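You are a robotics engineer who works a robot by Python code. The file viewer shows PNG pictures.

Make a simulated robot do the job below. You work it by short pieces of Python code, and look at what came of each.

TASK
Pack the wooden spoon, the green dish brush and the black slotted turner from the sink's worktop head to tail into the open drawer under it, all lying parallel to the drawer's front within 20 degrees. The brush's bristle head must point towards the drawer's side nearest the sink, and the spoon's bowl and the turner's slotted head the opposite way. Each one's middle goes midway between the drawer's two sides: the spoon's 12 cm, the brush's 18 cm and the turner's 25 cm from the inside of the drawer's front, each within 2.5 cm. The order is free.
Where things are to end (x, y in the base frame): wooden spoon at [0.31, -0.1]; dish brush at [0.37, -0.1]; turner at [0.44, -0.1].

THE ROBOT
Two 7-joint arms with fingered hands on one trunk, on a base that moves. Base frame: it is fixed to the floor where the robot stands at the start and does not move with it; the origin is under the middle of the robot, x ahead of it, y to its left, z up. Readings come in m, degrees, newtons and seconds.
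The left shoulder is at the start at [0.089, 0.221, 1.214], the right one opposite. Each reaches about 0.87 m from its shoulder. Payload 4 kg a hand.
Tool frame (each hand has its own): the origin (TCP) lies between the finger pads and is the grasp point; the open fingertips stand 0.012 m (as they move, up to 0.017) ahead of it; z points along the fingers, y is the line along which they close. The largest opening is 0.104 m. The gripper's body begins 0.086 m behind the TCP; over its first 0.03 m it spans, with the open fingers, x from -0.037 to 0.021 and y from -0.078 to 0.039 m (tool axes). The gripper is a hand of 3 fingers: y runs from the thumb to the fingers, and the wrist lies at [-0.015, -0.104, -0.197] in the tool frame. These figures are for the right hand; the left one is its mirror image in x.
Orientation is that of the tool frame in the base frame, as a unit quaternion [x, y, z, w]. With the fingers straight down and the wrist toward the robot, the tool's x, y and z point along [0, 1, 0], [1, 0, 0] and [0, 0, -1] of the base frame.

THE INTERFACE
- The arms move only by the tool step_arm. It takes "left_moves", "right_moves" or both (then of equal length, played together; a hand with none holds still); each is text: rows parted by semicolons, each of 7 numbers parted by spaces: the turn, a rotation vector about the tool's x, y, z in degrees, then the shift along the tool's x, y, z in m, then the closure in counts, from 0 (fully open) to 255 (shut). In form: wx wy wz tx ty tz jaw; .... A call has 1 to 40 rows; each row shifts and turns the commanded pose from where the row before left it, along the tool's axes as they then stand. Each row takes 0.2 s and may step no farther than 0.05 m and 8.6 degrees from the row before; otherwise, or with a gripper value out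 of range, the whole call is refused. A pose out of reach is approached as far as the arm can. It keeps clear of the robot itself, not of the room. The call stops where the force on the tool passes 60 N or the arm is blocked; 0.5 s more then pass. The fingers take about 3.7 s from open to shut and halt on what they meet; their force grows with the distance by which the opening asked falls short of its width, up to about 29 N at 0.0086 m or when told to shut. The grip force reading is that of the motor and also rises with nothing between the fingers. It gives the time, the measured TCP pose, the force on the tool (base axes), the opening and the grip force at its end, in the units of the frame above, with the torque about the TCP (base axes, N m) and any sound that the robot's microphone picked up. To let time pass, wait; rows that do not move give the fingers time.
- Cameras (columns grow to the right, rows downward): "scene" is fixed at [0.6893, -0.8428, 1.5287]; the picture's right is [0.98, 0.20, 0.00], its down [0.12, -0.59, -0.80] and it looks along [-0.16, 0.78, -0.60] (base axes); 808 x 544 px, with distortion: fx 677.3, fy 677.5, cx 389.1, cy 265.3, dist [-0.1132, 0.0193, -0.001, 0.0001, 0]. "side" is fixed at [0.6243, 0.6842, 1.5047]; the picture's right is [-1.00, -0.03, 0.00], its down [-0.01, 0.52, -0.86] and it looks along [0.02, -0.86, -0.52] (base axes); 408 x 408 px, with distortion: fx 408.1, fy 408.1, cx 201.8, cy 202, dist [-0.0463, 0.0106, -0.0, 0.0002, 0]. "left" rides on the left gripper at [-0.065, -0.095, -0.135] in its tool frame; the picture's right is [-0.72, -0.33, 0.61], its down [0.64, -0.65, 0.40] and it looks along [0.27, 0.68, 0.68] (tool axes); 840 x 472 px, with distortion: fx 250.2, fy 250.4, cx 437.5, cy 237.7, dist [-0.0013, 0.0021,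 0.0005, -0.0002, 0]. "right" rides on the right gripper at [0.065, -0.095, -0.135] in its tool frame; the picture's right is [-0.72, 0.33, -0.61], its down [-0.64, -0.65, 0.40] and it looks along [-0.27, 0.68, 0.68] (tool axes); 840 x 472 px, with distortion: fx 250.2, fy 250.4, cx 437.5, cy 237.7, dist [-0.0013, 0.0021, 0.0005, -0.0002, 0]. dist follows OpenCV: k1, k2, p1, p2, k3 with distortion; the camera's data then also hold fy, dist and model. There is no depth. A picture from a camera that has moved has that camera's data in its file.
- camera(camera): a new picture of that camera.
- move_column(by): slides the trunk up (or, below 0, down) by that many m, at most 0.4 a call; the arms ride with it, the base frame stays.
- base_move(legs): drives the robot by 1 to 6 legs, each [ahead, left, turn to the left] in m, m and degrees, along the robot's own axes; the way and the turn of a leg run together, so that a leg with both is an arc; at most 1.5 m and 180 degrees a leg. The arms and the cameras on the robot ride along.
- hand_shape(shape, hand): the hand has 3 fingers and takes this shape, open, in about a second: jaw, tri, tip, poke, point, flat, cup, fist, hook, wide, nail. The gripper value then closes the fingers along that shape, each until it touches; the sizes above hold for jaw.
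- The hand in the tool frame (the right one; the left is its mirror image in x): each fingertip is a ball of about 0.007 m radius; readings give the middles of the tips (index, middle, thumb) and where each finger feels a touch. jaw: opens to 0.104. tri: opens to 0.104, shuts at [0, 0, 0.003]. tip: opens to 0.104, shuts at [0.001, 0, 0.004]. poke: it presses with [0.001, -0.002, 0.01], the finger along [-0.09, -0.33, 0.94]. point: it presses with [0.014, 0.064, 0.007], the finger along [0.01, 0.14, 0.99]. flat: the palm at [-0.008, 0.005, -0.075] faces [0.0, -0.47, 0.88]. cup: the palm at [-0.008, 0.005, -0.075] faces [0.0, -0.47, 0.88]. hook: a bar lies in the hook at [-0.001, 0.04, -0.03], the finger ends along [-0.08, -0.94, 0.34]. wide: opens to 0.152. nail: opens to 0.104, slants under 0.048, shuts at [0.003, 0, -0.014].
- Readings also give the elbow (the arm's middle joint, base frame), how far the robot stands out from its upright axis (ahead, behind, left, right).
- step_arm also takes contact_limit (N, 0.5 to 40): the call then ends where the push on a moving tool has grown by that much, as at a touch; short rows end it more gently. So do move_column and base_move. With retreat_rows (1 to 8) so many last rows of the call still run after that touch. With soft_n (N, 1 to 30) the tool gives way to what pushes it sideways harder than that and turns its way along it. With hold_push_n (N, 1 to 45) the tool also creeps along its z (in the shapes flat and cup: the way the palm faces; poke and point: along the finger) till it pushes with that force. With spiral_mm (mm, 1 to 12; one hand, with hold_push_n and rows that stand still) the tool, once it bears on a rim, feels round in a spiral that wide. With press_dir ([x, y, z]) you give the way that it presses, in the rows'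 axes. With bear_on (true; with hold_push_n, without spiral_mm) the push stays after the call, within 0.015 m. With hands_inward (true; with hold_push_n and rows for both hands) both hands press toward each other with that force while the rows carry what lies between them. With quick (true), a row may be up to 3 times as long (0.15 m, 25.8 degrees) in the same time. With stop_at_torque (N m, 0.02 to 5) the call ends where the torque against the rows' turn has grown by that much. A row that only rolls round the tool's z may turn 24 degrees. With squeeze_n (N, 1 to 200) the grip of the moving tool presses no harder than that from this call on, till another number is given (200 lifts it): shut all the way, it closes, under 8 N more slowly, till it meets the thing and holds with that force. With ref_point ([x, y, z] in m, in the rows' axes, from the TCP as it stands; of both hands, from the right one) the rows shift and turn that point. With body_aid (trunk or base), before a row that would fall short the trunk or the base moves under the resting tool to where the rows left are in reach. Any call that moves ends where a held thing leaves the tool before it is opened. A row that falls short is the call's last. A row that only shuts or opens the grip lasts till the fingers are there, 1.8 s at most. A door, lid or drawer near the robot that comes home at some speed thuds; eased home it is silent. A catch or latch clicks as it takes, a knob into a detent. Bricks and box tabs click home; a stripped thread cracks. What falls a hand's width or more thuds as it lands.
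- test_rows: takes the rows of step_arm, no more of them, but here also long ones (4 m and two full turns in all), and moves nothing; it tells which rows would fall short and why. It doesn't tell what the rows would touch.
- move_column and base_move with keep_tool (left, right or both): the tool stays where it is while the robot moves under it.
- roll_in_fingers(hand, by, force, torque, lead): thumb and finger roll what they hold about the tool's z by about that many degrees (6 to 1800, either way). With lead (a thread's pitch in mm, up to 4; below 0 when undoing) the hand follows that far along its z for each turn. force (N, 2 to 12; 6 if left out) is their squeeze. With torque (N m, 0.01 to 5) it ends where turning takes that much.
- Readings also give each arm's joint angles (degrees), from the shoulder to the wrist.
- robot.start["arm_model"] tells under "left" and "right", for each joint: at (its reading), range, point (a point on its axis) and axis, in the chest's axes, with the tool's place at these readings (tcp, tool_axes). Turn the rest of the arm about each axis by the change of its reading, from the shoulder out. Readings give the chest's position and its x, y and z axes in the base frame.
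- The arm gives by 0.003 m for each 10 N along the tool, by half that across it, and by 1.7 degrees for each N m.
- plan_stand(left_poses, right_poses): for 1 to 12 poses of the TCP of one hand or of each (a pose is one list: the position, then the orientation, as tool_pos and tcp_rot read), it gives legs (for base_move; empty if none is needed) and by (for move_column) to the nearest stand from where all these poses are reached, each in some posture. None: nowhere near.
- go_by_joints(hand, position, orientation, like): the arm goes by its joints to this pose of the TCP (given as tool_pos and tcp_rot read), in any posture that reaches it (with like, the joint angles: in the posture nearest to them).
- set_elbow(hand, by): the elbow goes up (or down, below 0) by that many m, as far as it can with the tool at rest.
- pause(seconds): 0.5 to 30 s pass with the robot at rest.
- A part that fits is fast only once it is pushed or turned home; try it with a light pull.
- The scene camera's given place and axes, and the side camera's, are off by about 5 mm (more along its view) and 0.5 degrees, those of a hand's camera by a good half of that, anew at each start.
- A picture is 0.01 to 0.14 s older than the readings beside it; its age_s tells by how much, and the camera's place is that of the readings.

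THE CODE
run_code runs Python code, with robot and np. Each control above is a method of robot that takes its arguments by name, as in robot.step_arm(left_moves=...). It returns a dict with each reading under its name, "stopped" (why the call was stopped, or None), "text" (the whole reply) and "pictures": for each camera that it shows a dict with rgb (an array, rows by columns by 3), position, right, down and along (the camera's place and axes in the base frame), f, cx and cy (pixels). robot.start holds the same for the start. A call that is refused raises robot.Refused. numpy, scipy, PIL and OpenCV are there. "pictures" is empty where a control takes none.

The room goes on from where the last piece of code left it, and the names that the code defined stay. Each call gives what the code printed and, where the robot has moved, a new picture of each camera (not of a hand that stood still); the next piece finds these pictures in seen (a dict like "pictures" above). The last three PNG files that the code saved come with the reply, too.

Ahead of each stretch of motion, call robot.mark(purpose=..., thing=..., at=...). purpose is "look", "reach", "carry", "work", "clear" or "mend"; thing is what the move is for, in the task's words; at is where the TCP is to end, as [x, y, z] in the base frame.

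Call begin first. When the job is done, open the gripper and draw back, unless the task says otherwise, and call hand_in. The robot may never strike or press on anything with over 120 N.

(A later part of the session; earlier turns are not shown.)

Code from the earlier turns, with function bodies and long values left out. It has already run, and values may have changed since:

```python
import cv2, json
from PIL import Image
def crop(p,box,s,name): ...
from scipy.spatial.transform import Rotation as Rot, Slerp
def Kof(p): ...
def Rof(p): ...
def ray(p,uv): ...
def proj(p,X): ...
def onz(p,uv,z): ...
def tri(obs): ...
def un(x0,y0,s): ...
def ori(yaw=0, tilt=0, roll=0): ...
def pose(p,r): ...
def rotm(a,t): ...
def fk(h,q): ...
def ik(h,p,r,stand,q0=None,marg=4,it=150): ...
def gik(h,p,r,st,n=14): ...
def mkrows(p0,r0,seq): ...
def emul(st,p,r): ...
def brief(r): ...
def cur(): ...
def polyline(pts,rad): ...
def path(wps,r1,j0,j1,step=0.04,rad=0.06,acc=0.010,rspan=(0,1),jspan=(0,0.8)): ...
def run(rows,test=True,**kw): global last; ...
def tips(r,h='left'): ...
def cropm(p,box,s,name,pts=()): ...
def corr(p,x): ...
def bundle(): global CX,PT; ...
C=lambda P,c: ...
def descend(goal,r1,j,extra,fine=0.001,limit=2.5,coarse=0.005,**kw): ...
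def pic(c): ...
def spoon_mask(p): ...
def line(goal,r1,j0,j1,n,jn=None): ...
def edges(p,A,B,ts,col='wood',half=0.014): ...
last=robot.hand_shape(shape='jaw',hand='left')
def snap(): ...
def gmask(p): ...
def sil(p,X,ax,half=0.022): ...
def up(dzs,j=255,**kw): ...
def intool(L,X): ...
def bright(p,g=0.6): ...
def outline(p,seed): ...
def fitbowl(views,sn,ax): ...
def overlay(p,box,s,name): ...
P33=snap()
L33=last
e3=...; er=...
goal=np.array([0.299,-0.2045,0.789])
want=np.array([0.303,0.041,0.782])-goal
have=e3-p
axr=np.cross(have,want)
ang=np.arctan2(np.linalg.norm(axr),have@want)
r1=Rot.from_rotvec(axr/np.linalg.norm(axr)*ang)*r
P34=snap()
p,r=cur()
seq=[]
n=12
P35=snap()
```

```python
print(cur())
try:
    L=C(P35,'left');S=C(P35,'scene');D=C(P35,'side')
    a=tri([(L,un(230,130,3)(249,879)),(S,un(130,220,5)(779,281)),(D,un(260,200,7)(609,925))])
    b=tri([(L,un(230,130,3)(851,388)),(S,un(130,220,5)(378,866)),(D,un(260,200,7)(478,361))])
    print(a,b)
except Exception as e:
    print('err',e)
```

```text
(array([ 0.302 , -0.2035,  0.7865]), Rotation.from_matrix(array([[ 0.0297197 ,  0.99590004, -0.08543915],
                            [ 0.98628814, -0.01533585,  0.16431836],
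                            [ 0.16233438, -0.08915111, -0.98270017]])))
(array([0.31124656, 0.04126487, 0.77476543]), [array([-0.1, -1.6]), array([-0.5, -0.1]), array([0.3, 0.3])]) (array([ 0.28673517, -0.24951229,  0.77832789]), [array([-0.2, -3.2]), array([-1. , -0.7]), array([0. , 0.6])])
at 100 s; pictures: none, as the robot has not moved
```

```python
P36={c:pic(c) for c in ('left','scene','side')}
pts=[[0.31124656, 0.04126487, 0.77476543],[0.28673517, -0.24951229,  0.77832789],[0.299,-0.104,0.775],[0.314,-0.104,0.775]]
cropm(C(P36,'left'),(230,130,630,450),3,'a.png',pts)
cropm(C(P36,'scene'),(130,220,400,440),5,'b.png',pts)
cropm(C(P36,'side'),(260,200,408,360),7,'c.png',pts)
print(last['text'])
```

```text
t: 99.5
left_tool_pos: [0.302, -0.2035, 0.7865]
left_tcp_rot: [0.712, 0.696, 0.027, -0.089]
left_ft_force: [0.4, -1.1, -0.4]
left_ft_torque: [-0.01, 0.0, 0.03]
left_opening: 0.0643
left_finger_force: 0.0
left_shape: jaw
left_fingertips: [[-0.0056, 0.0385, 0.004], [0.011, 0.0396, 0.0039], [0.0004, -0.0398, 0.0025]]
left_joint angles: [48.2, 26.5, -96.6, 100.3, 31.7, -99.0, 139.2]
left_elbow: [0.4321, -0.0221, 1.1267]
right_tool_pos: [0.0928, -0.5476, 1.2958]
right_tcp_rot: [0.929, 0.37, 0.001, -0.001]
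right_ft_force: [-0.1, -0.7, 0.4]
right_ft_torque: [-0.05, -0.04, 0.04]
right_opening: 0.1036
right_finger_force: 0.0
right_shape: jaw
right_fingertips: [[0.0064, 0.058, 0.0027], [-0.0117, 0.0586, 0.0039], [-0.0001, -0.0588, 0.0018]]
right_joint angles: [39.2, 85.8, -3.6, 127.0, -97.8, 92.5, -132.1]
right_elbow: [-0.2762, -0.4939, 1.3417]
left joints allow a turn about the tool's z of: [360.0, -50.0]
trunk travel left (down, up): [-0.737, 0.203]
robot x, y, heading: [-0.0118, 0.0033, -46.5]
stands out: [0.547, 0.344, 0.375, 0.604]
chest position: [-0.0134, -0.0025, 1.3198]
chest axes: [[0.6866, -0.727, -0.0021], [0.727, 0.6866, 0.0015], [0.0004, -0.0025, 1.0]]
at 100 s; pictures: a.png, b.png, c.png
```

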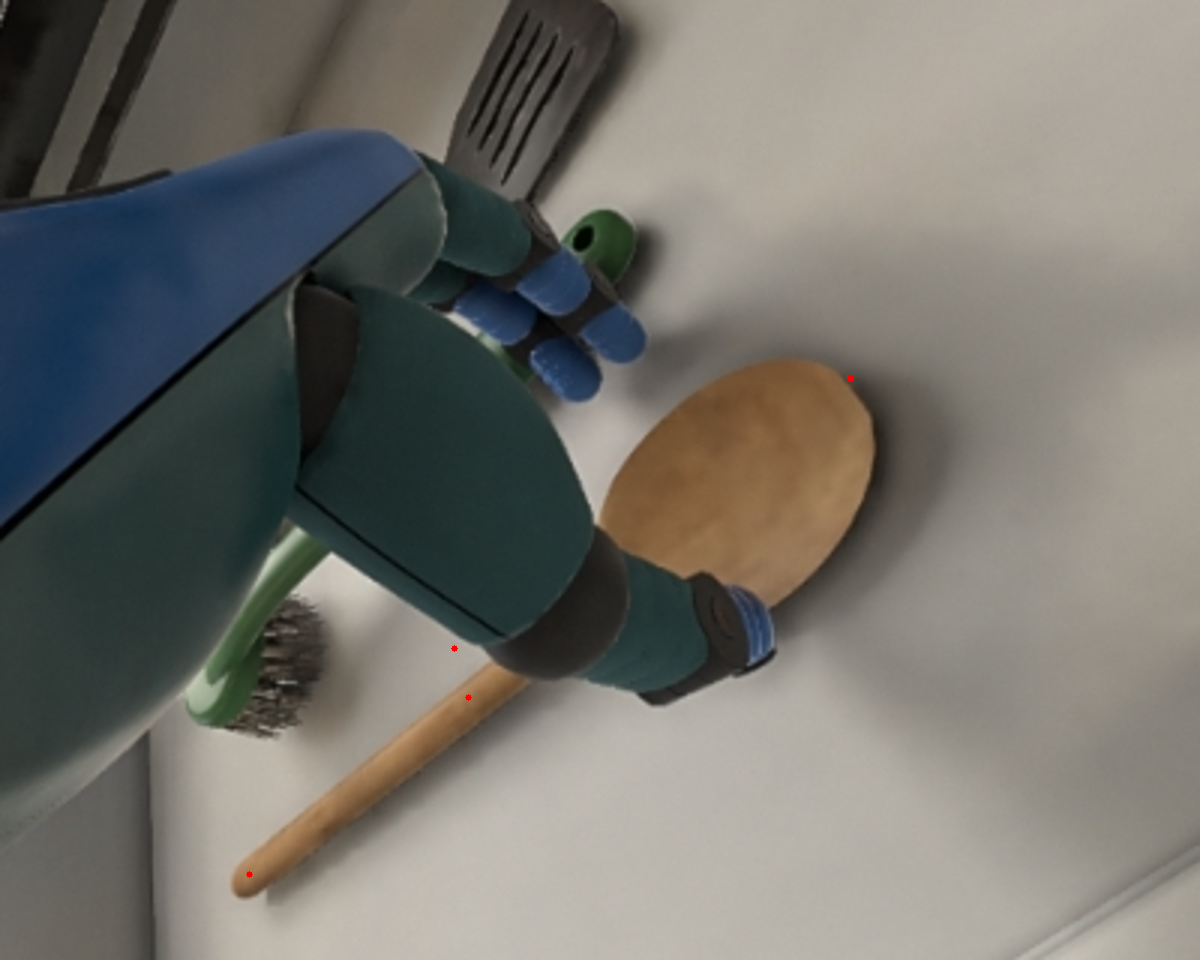

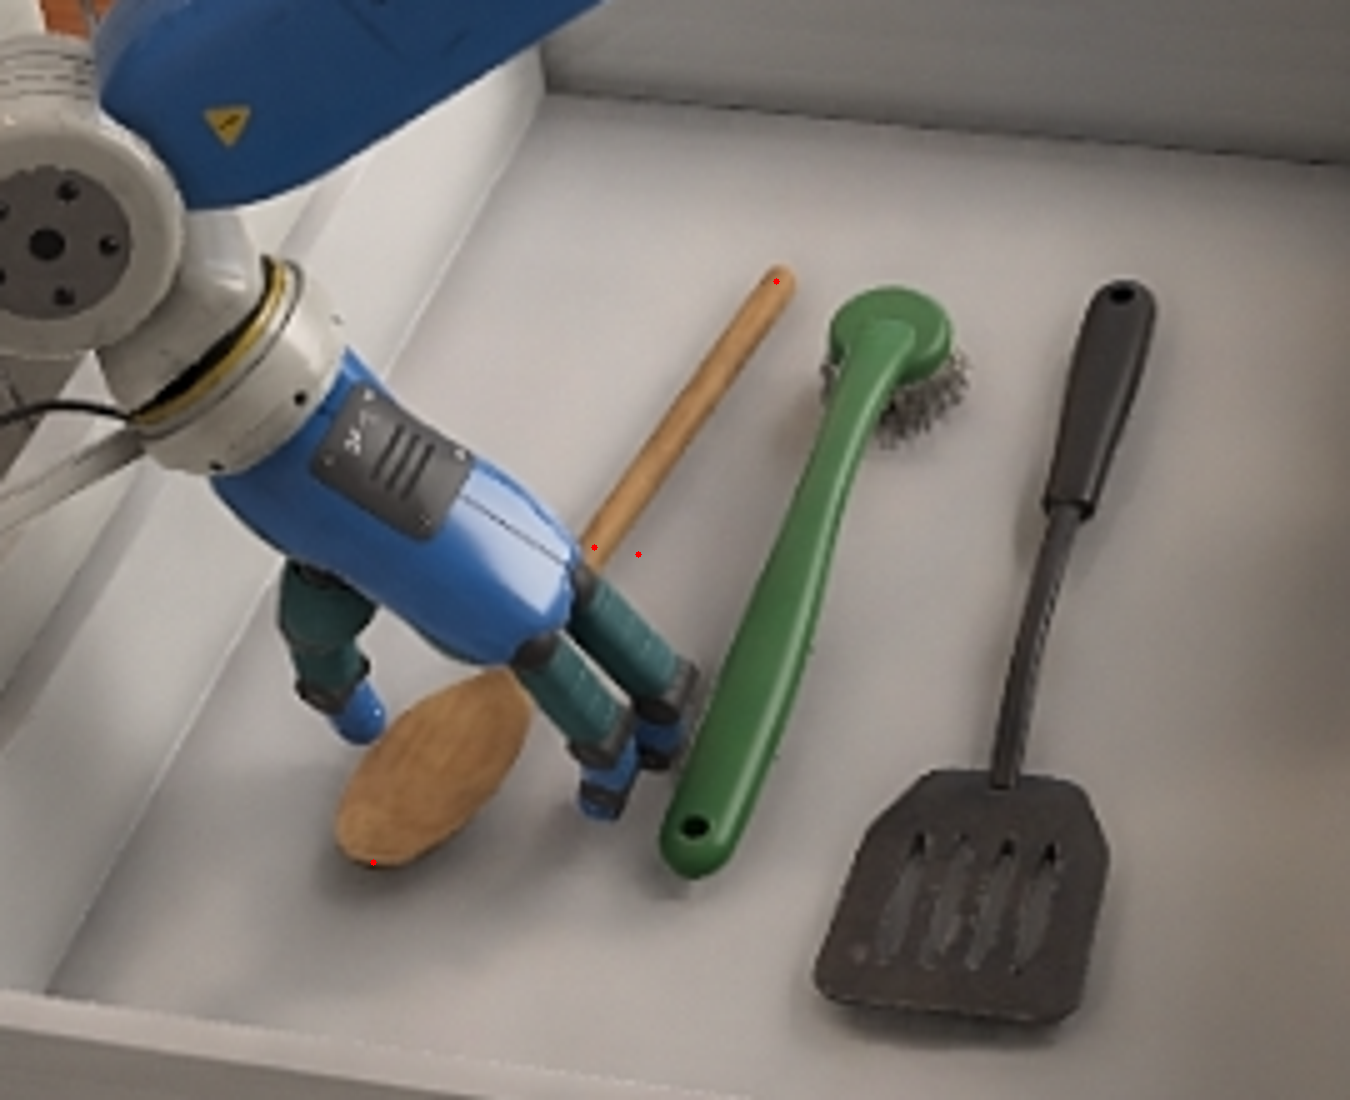

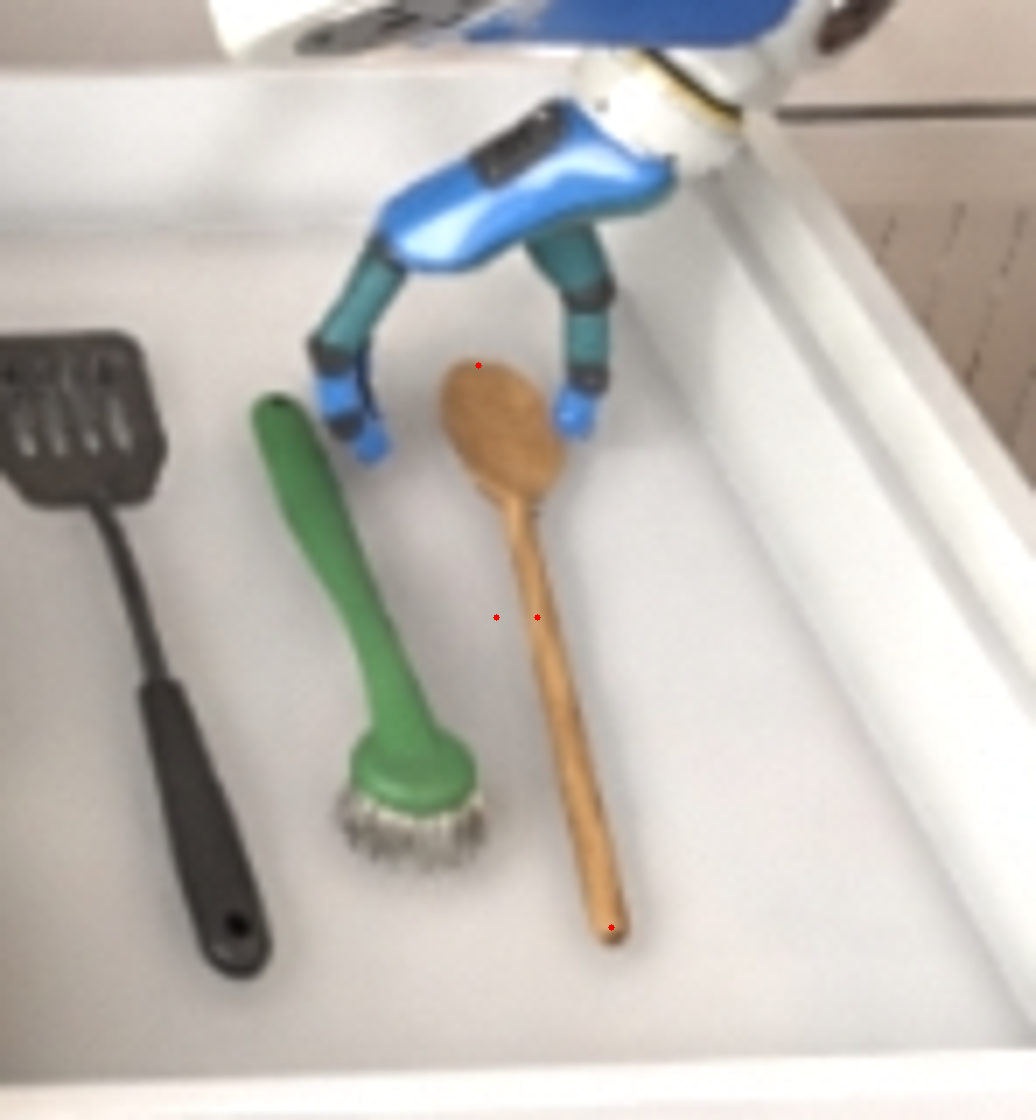

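```python
p,r=cur()
goal=[0.37,-0.19,1.04]
robot.mark(purpose='clear',thing='wooden spoon',at=goal)
rows=path([[p[0],p[1],0.90],goal],ori(0,0,4),95,0,step=0.035,rad=0.05,acc=0.008,rspan=(0.25,1),jspan=(0.25,1))
print(rows)
run(rows)
```

```text
0.000 0.000 0.000 0.00116 -0.00064 -0.00702 95; 0.000 0.000 0.000 0.00232 -0.00127 -0.01404 95; 0.000 0.000 0.000 0.00348 -0.00191 -0.02107 95; -0.111 -0.120 -0.033 0.00467 -0.00240 -0.02810 93; -0.775 -0.842 -0.229 0.00573 0.00060 -0.03070 78; -0.775 -0.842 -0.229 0.00613 0.00552 -0.03012 63; -0.775 -0.842 -0.229 0.00638 0.01028 -0.02880 49; -0.775 -0.842 -0.229 0.00617 0.01230 -0.02807 34; -0.708 -0.770 -0.209 0.00522 0.01161 -0.02559 20; -0.531 -0.578 -0.157 0.00362 0.00896 -0.01914 10; -0.354 -0.385 -0.105 0.00227 0.00610 -0.01273 3; -0.177 -0.193 -0.052 0.00109 0.00309 -0.00635 0
{'stopped': None, 't': 102.3, 'left_tool_pos': [0.37, -0.19, 1.0389], 'left_tcp_rot': [0.709, 0.704, 0.024, -0.025], 'left_ft_force': [0.1, -1.2, -0.2], 'left_ft_torque': [0.01, -0.02, -0.01], 'left_opening': 0.0982, 'left_finger_force': 0.0, 'left_fingertips': [[-0.0059, 0.0565, 0.0032], [0.0107, 0.0587, 0.0043], [0.0003, -0.0584, 0.002]], 'left_joint angles': [82.2, 50.6, -94.3, 136.3, 60.0, -106.0, 149.2], 'left_elbow': [0.5162, -0.0088, 1.3438], 'robot x, y, heading': [-0.0118, 0.0033, -46.5], 'chest position': [-0.0128, -0.0019, 1.3195]}
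{'stopped': None, 'text': "t: 102.3\nleft_tool_pos: [0.37, -0.19, 1.0389]\nleft_tcp_rot: [0.709, 0.704, 0.024, -0.025]\nleft_ft_force: [0.1, -1.2, -0.2]\nleft_ft_torque: [0.01, -0.02, -0.01]\nleft_opening: 0.0982\nleft_finger_force: 0.0\nleft_shape: jaw\nleft_fingertips: [[-0.0059, 0.0565, 0.0032], [0.0107, 0.0587, 0.0043], [0.0003, -0.0584, 0.002]]\nleft_joint angles: [82.2, 50.6, -94.3, 136.3, 60.0, -106.0, 149.2]\nleft_elbow: [0.5162, -0.0088, 1.3438]\nright_tool_pos: [0.0931, -0.5471, 1.296]\nright_tcp_rot: [0.929, 0.37, 0.001, -0.001]\nright_ft_force: [-0.2, -0.9, -0.1]\nright_ft_torque: [-0.03, 0.02, 0.01]\nright_opening: 0.1036\nright_finger_force: 0.1\nright_shape: jaw\nright_fingertips: [[0.0064, 0.058, 0.0027], [-0.0117, 0.0586, 0.0039], [-0.0001, -0.0588, 0.0018]]\nright_joint angles: [39.1, 85.9, -3.5, 127.0, -97.7, 92.5, -132.2]\nright_elbow: [-0.2753, -0.494, 1.3425]\nleft joints allow a turn about the tool's z of: [30.0, -30.0]\ntrunk travel left (down, up): [-0.737, 0.203]\nrobot x, y, heading: [-0.0118, 0.0033, -46.5]\nstands out: [0.547, 0.344, 0.448, 0.603]\nchest position: [-0.0128, -0.0019, 1.3195]\nchest axes: [[0.6866, -0.727, -0.0021], [0.727, 0.6866, 0.0008], [0.0008, -0.002, 1.0]]", 't': 102.3, 'left_tool_pos': [0.37, -0.19, 1.0389], 'left_tcp_rot': [0.709, 0.704, 0.024, -0.025], 'left_ft_force': [0.1, -1.2, -0.2], 'left_ft_torque': [0.01, -0.02, -0.01], 'left_opening': 0.0982, 'left_finger_force': 0.0, 'left_shape': 'jaw', 'left_fingertips': [[-0.0059, 0.0565, 0.0032], [0.0107, 0.0587, 0.0043], [0.0003, -0.0584, 0.002]], 'left_joint angles': [82.2, 50.6, -94.3, 136.3, 60.0, -106.0, 149.2], 'left_elbow': [0.5162, -0.0088, 1.3438], 'right_tool_pos': [0.0931, -0.5471, 1.296], 'right_tcp_rot': [0.929, 0.37, 0.001, -0.001], 'right_ft_force': [-0.2,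 -0.9, -0.1], 'right_ft_torque': [-0.03, 0.02, 0.01], 'right_opening': 0.1036, 'right_finger_force': 0.1, 'right_shape': 'jaw', 'right_fingertips': [[0.0064, 0.058, 0.0027], [-0.0117, 0.0586, 0.0039], [-0.0001, -0.0588, 0.0018]], 'right_joint angles': [39.1, 85.9, -3.5, 127.0, -97.7, 92.5, -132.2], 'right_elbow': [-0.2753, -0.494, 1.3425], "left joints allow a turn about the tool's z of": [30.0, -30.0], 'trunk travel left (down, up)': [-0.737, 0.203], 'robot x, y, heading': [-0.0118, 0.0033, -46.5], 'stands out': [0.547, 0.344, 0.448, 0.603], 'chest position': [-0.0128, -0.0019, 1.3195], 'chest axes': [[0.6866, -0.727, -0.0021], [0.727, 0.6866, 0.0008], [0.0008, -0.002, 1.0]], 'pictures': {}}
at 102 s; pictures: scene, left, side
```

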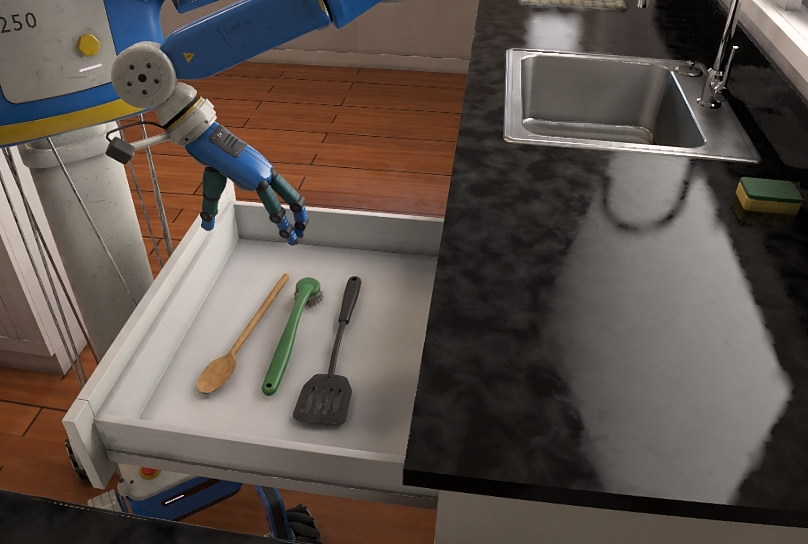

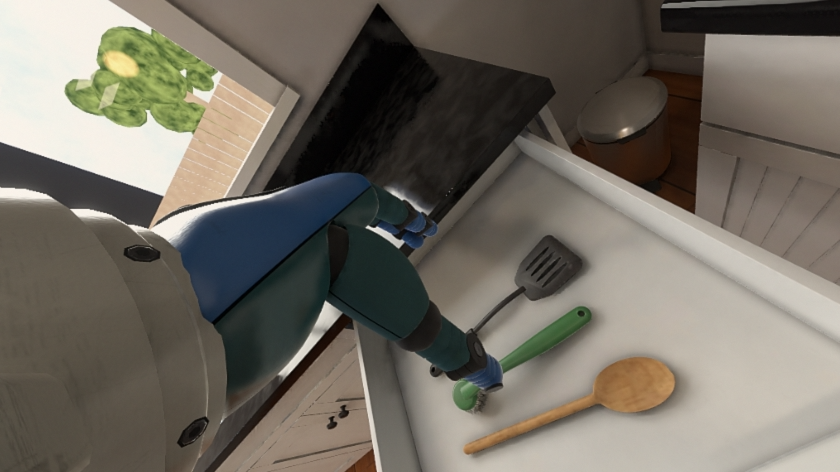

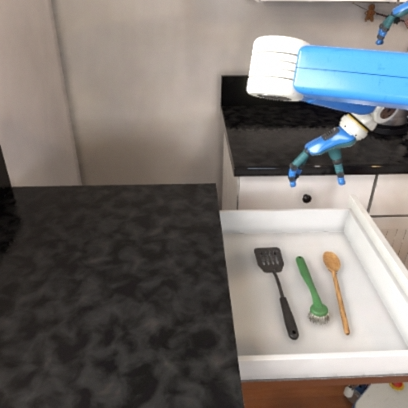

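```python
P37={c:pic(c) for c in ('left','scene','side')}
def topdown(cam,z,name):
    s=2000;xs=np.arange(0.14,0.56,1/s);ys=np.arange(0.18,-0.40,-1/s)
    X,Y=np.meshgrid(xs,ys);pts=np.c_[X.ravel(),Y.ravel(),np.full(X.size,z)]
    uv=np.asarray(proj(cam,pts)).reshape(X.shape+(2,)).astype(np.float32)
    a=cv2.remap(np.asarray(cam['rgb']).astype(np.uint8),uv[...,0],uv[...,1],cv2.INTER_CUBIC)
    px=lambda x,y:(int(round((x-0.14)*s)),int(round((0.18-y)*s)))
    for t in [(0.314,-0.104),(0.374,-0.100),(0.4435,-0.096)]:
        cv2.circle(a,px(*t),int(0.025*s),(255,0,0),1);cv2.circle(a,px(*t),3,(255,0,0),-1)
    th=np.radians(3.4);d=np.array([-np.sin(th),np.cos(th)]);c=np.array([0.194,-0.111])
    cv2.line(a,px(*(c+0.25*d)),px(*(c-0.25*d)),(0,0,255),1)
    Image.fromarray(a).save(name)
topdown(C(P37,'left'),0.775,'a.png');topdown(C(P37,'scene'),0.775,'b.png');topdown(C(P37,'side'),0.775,'c.png')
```

```text
at 102 s; pictures: a.png, b.png, c.png
```

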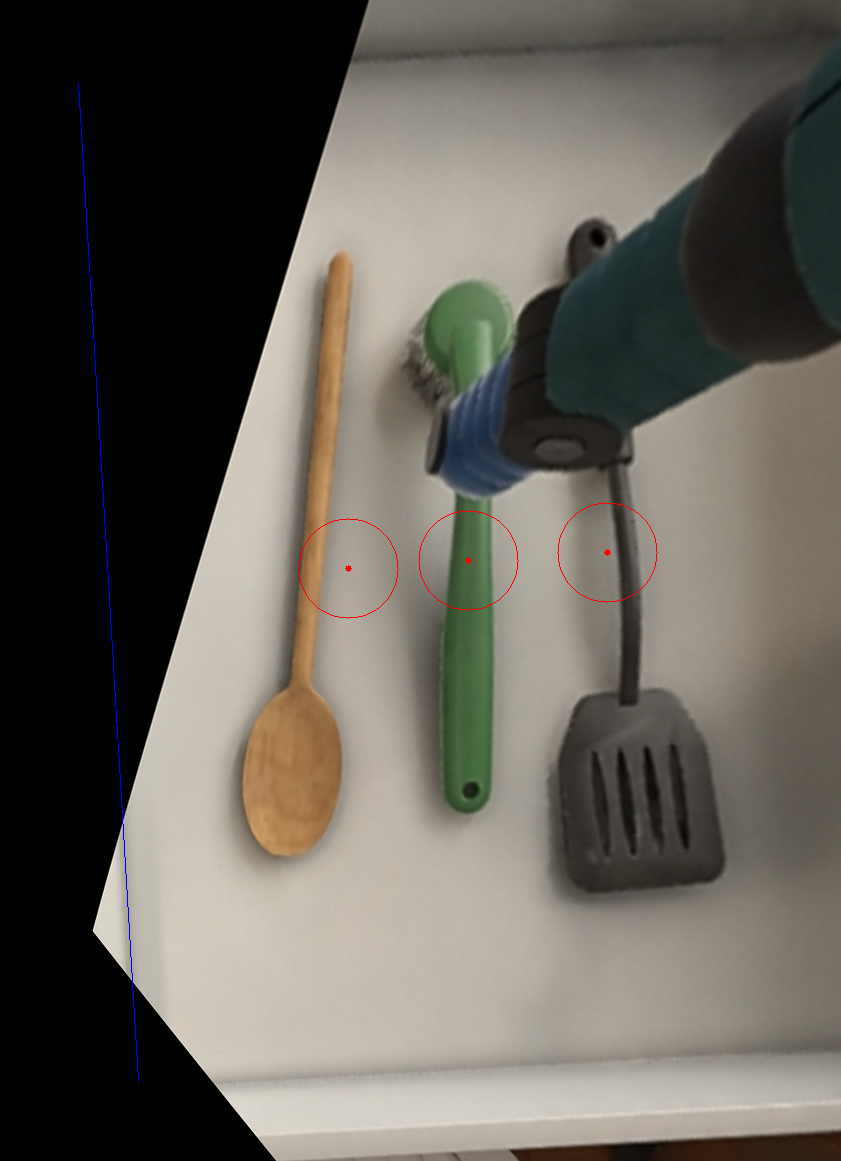

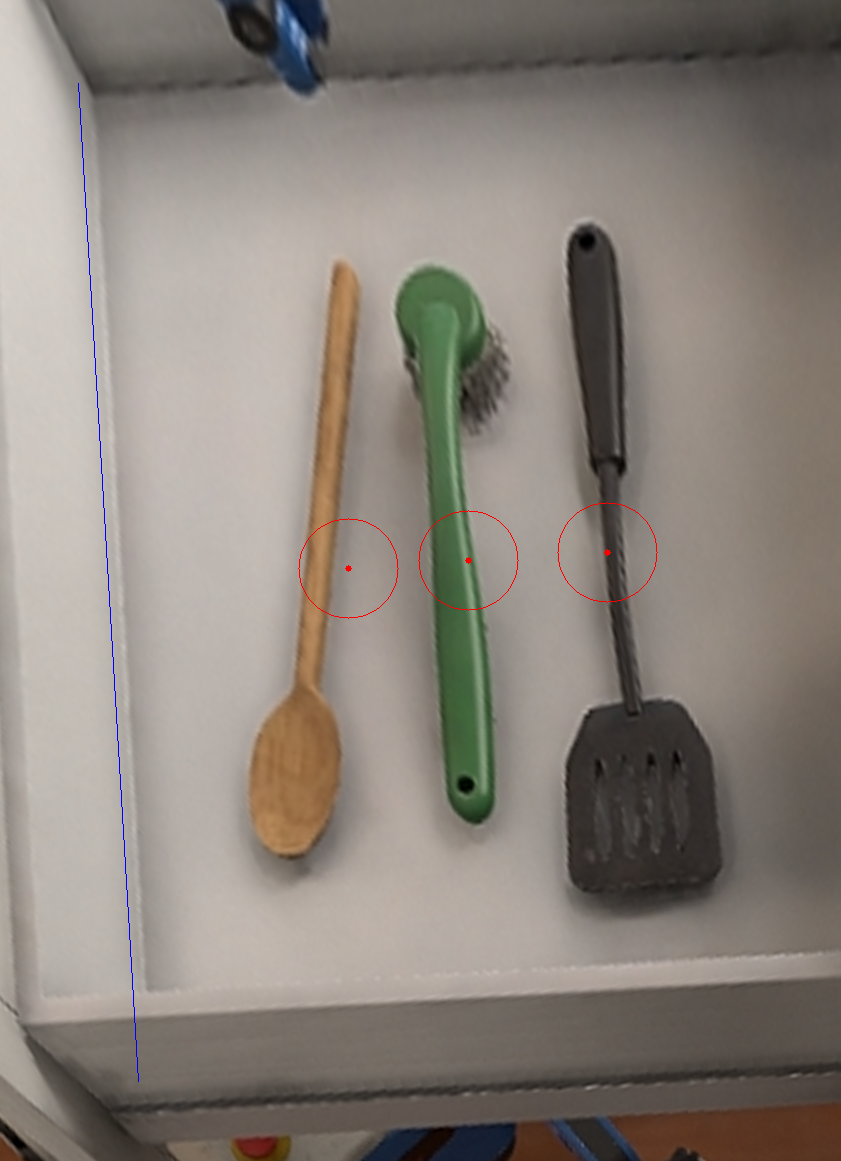

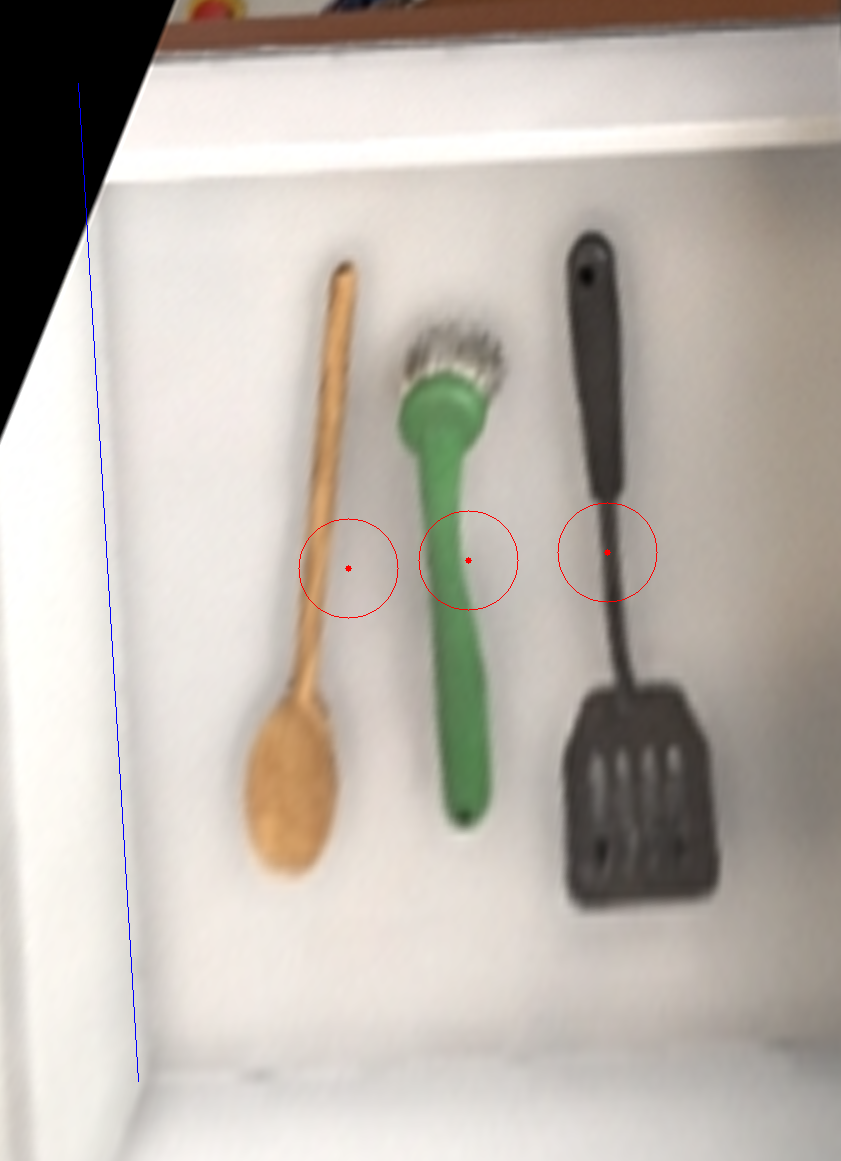

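```python
a=np.asarray(robot.start['pictures']['scene']['rgb']).astype(np.uint8);b=np.asarray(P37['scene']['rgb']).astype(np.uint8)
Image.fromarray(np.vstack([a,b])).save('a.png')
a=np.asarray(robot.start['pictures']['side']['rgb']).astype(np.uint8);b=np.asarray(P37['side']['rgb']).astype(np.uint8)
Image.fromarray(np.hstack([a,b])).save('b.png')
```

```text
at 102 s; pictures: a.png, b.png
```

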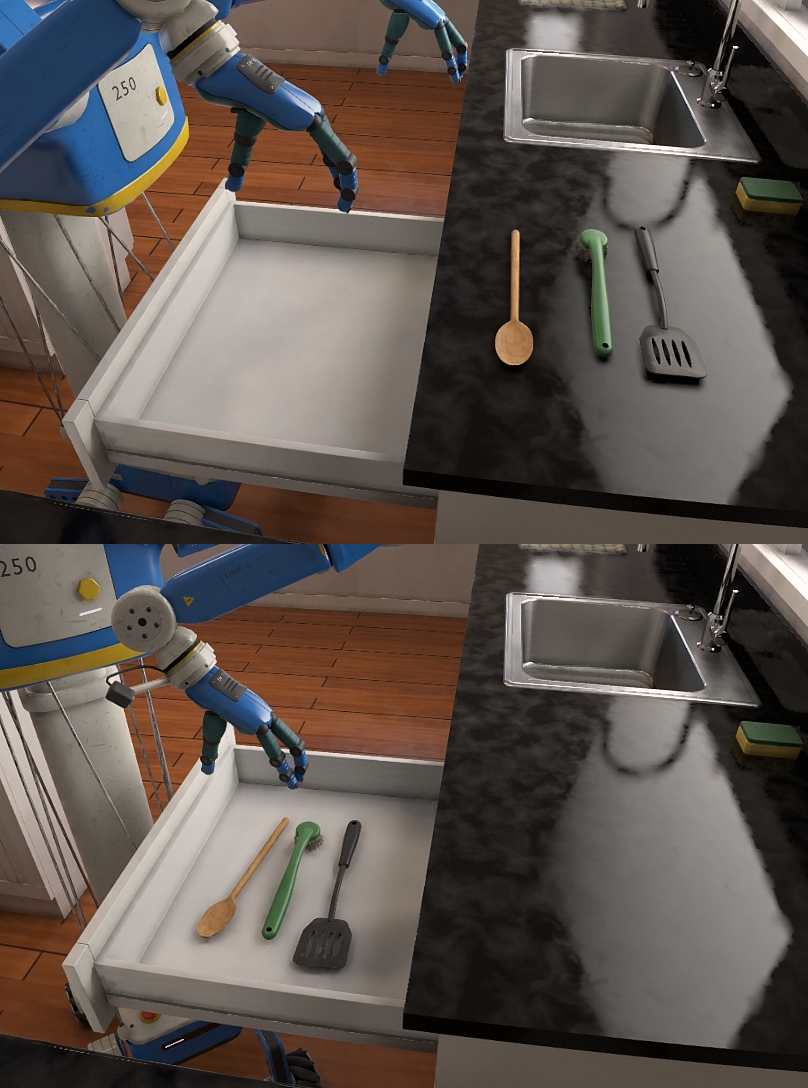

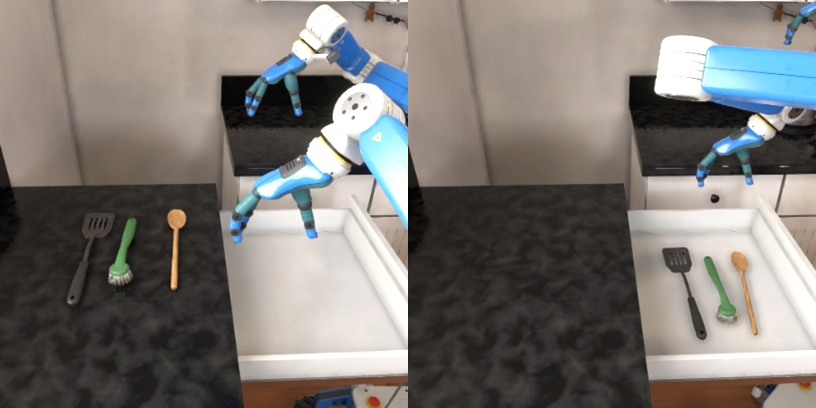

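Request:
hand_in()

```text
Handed in.
```

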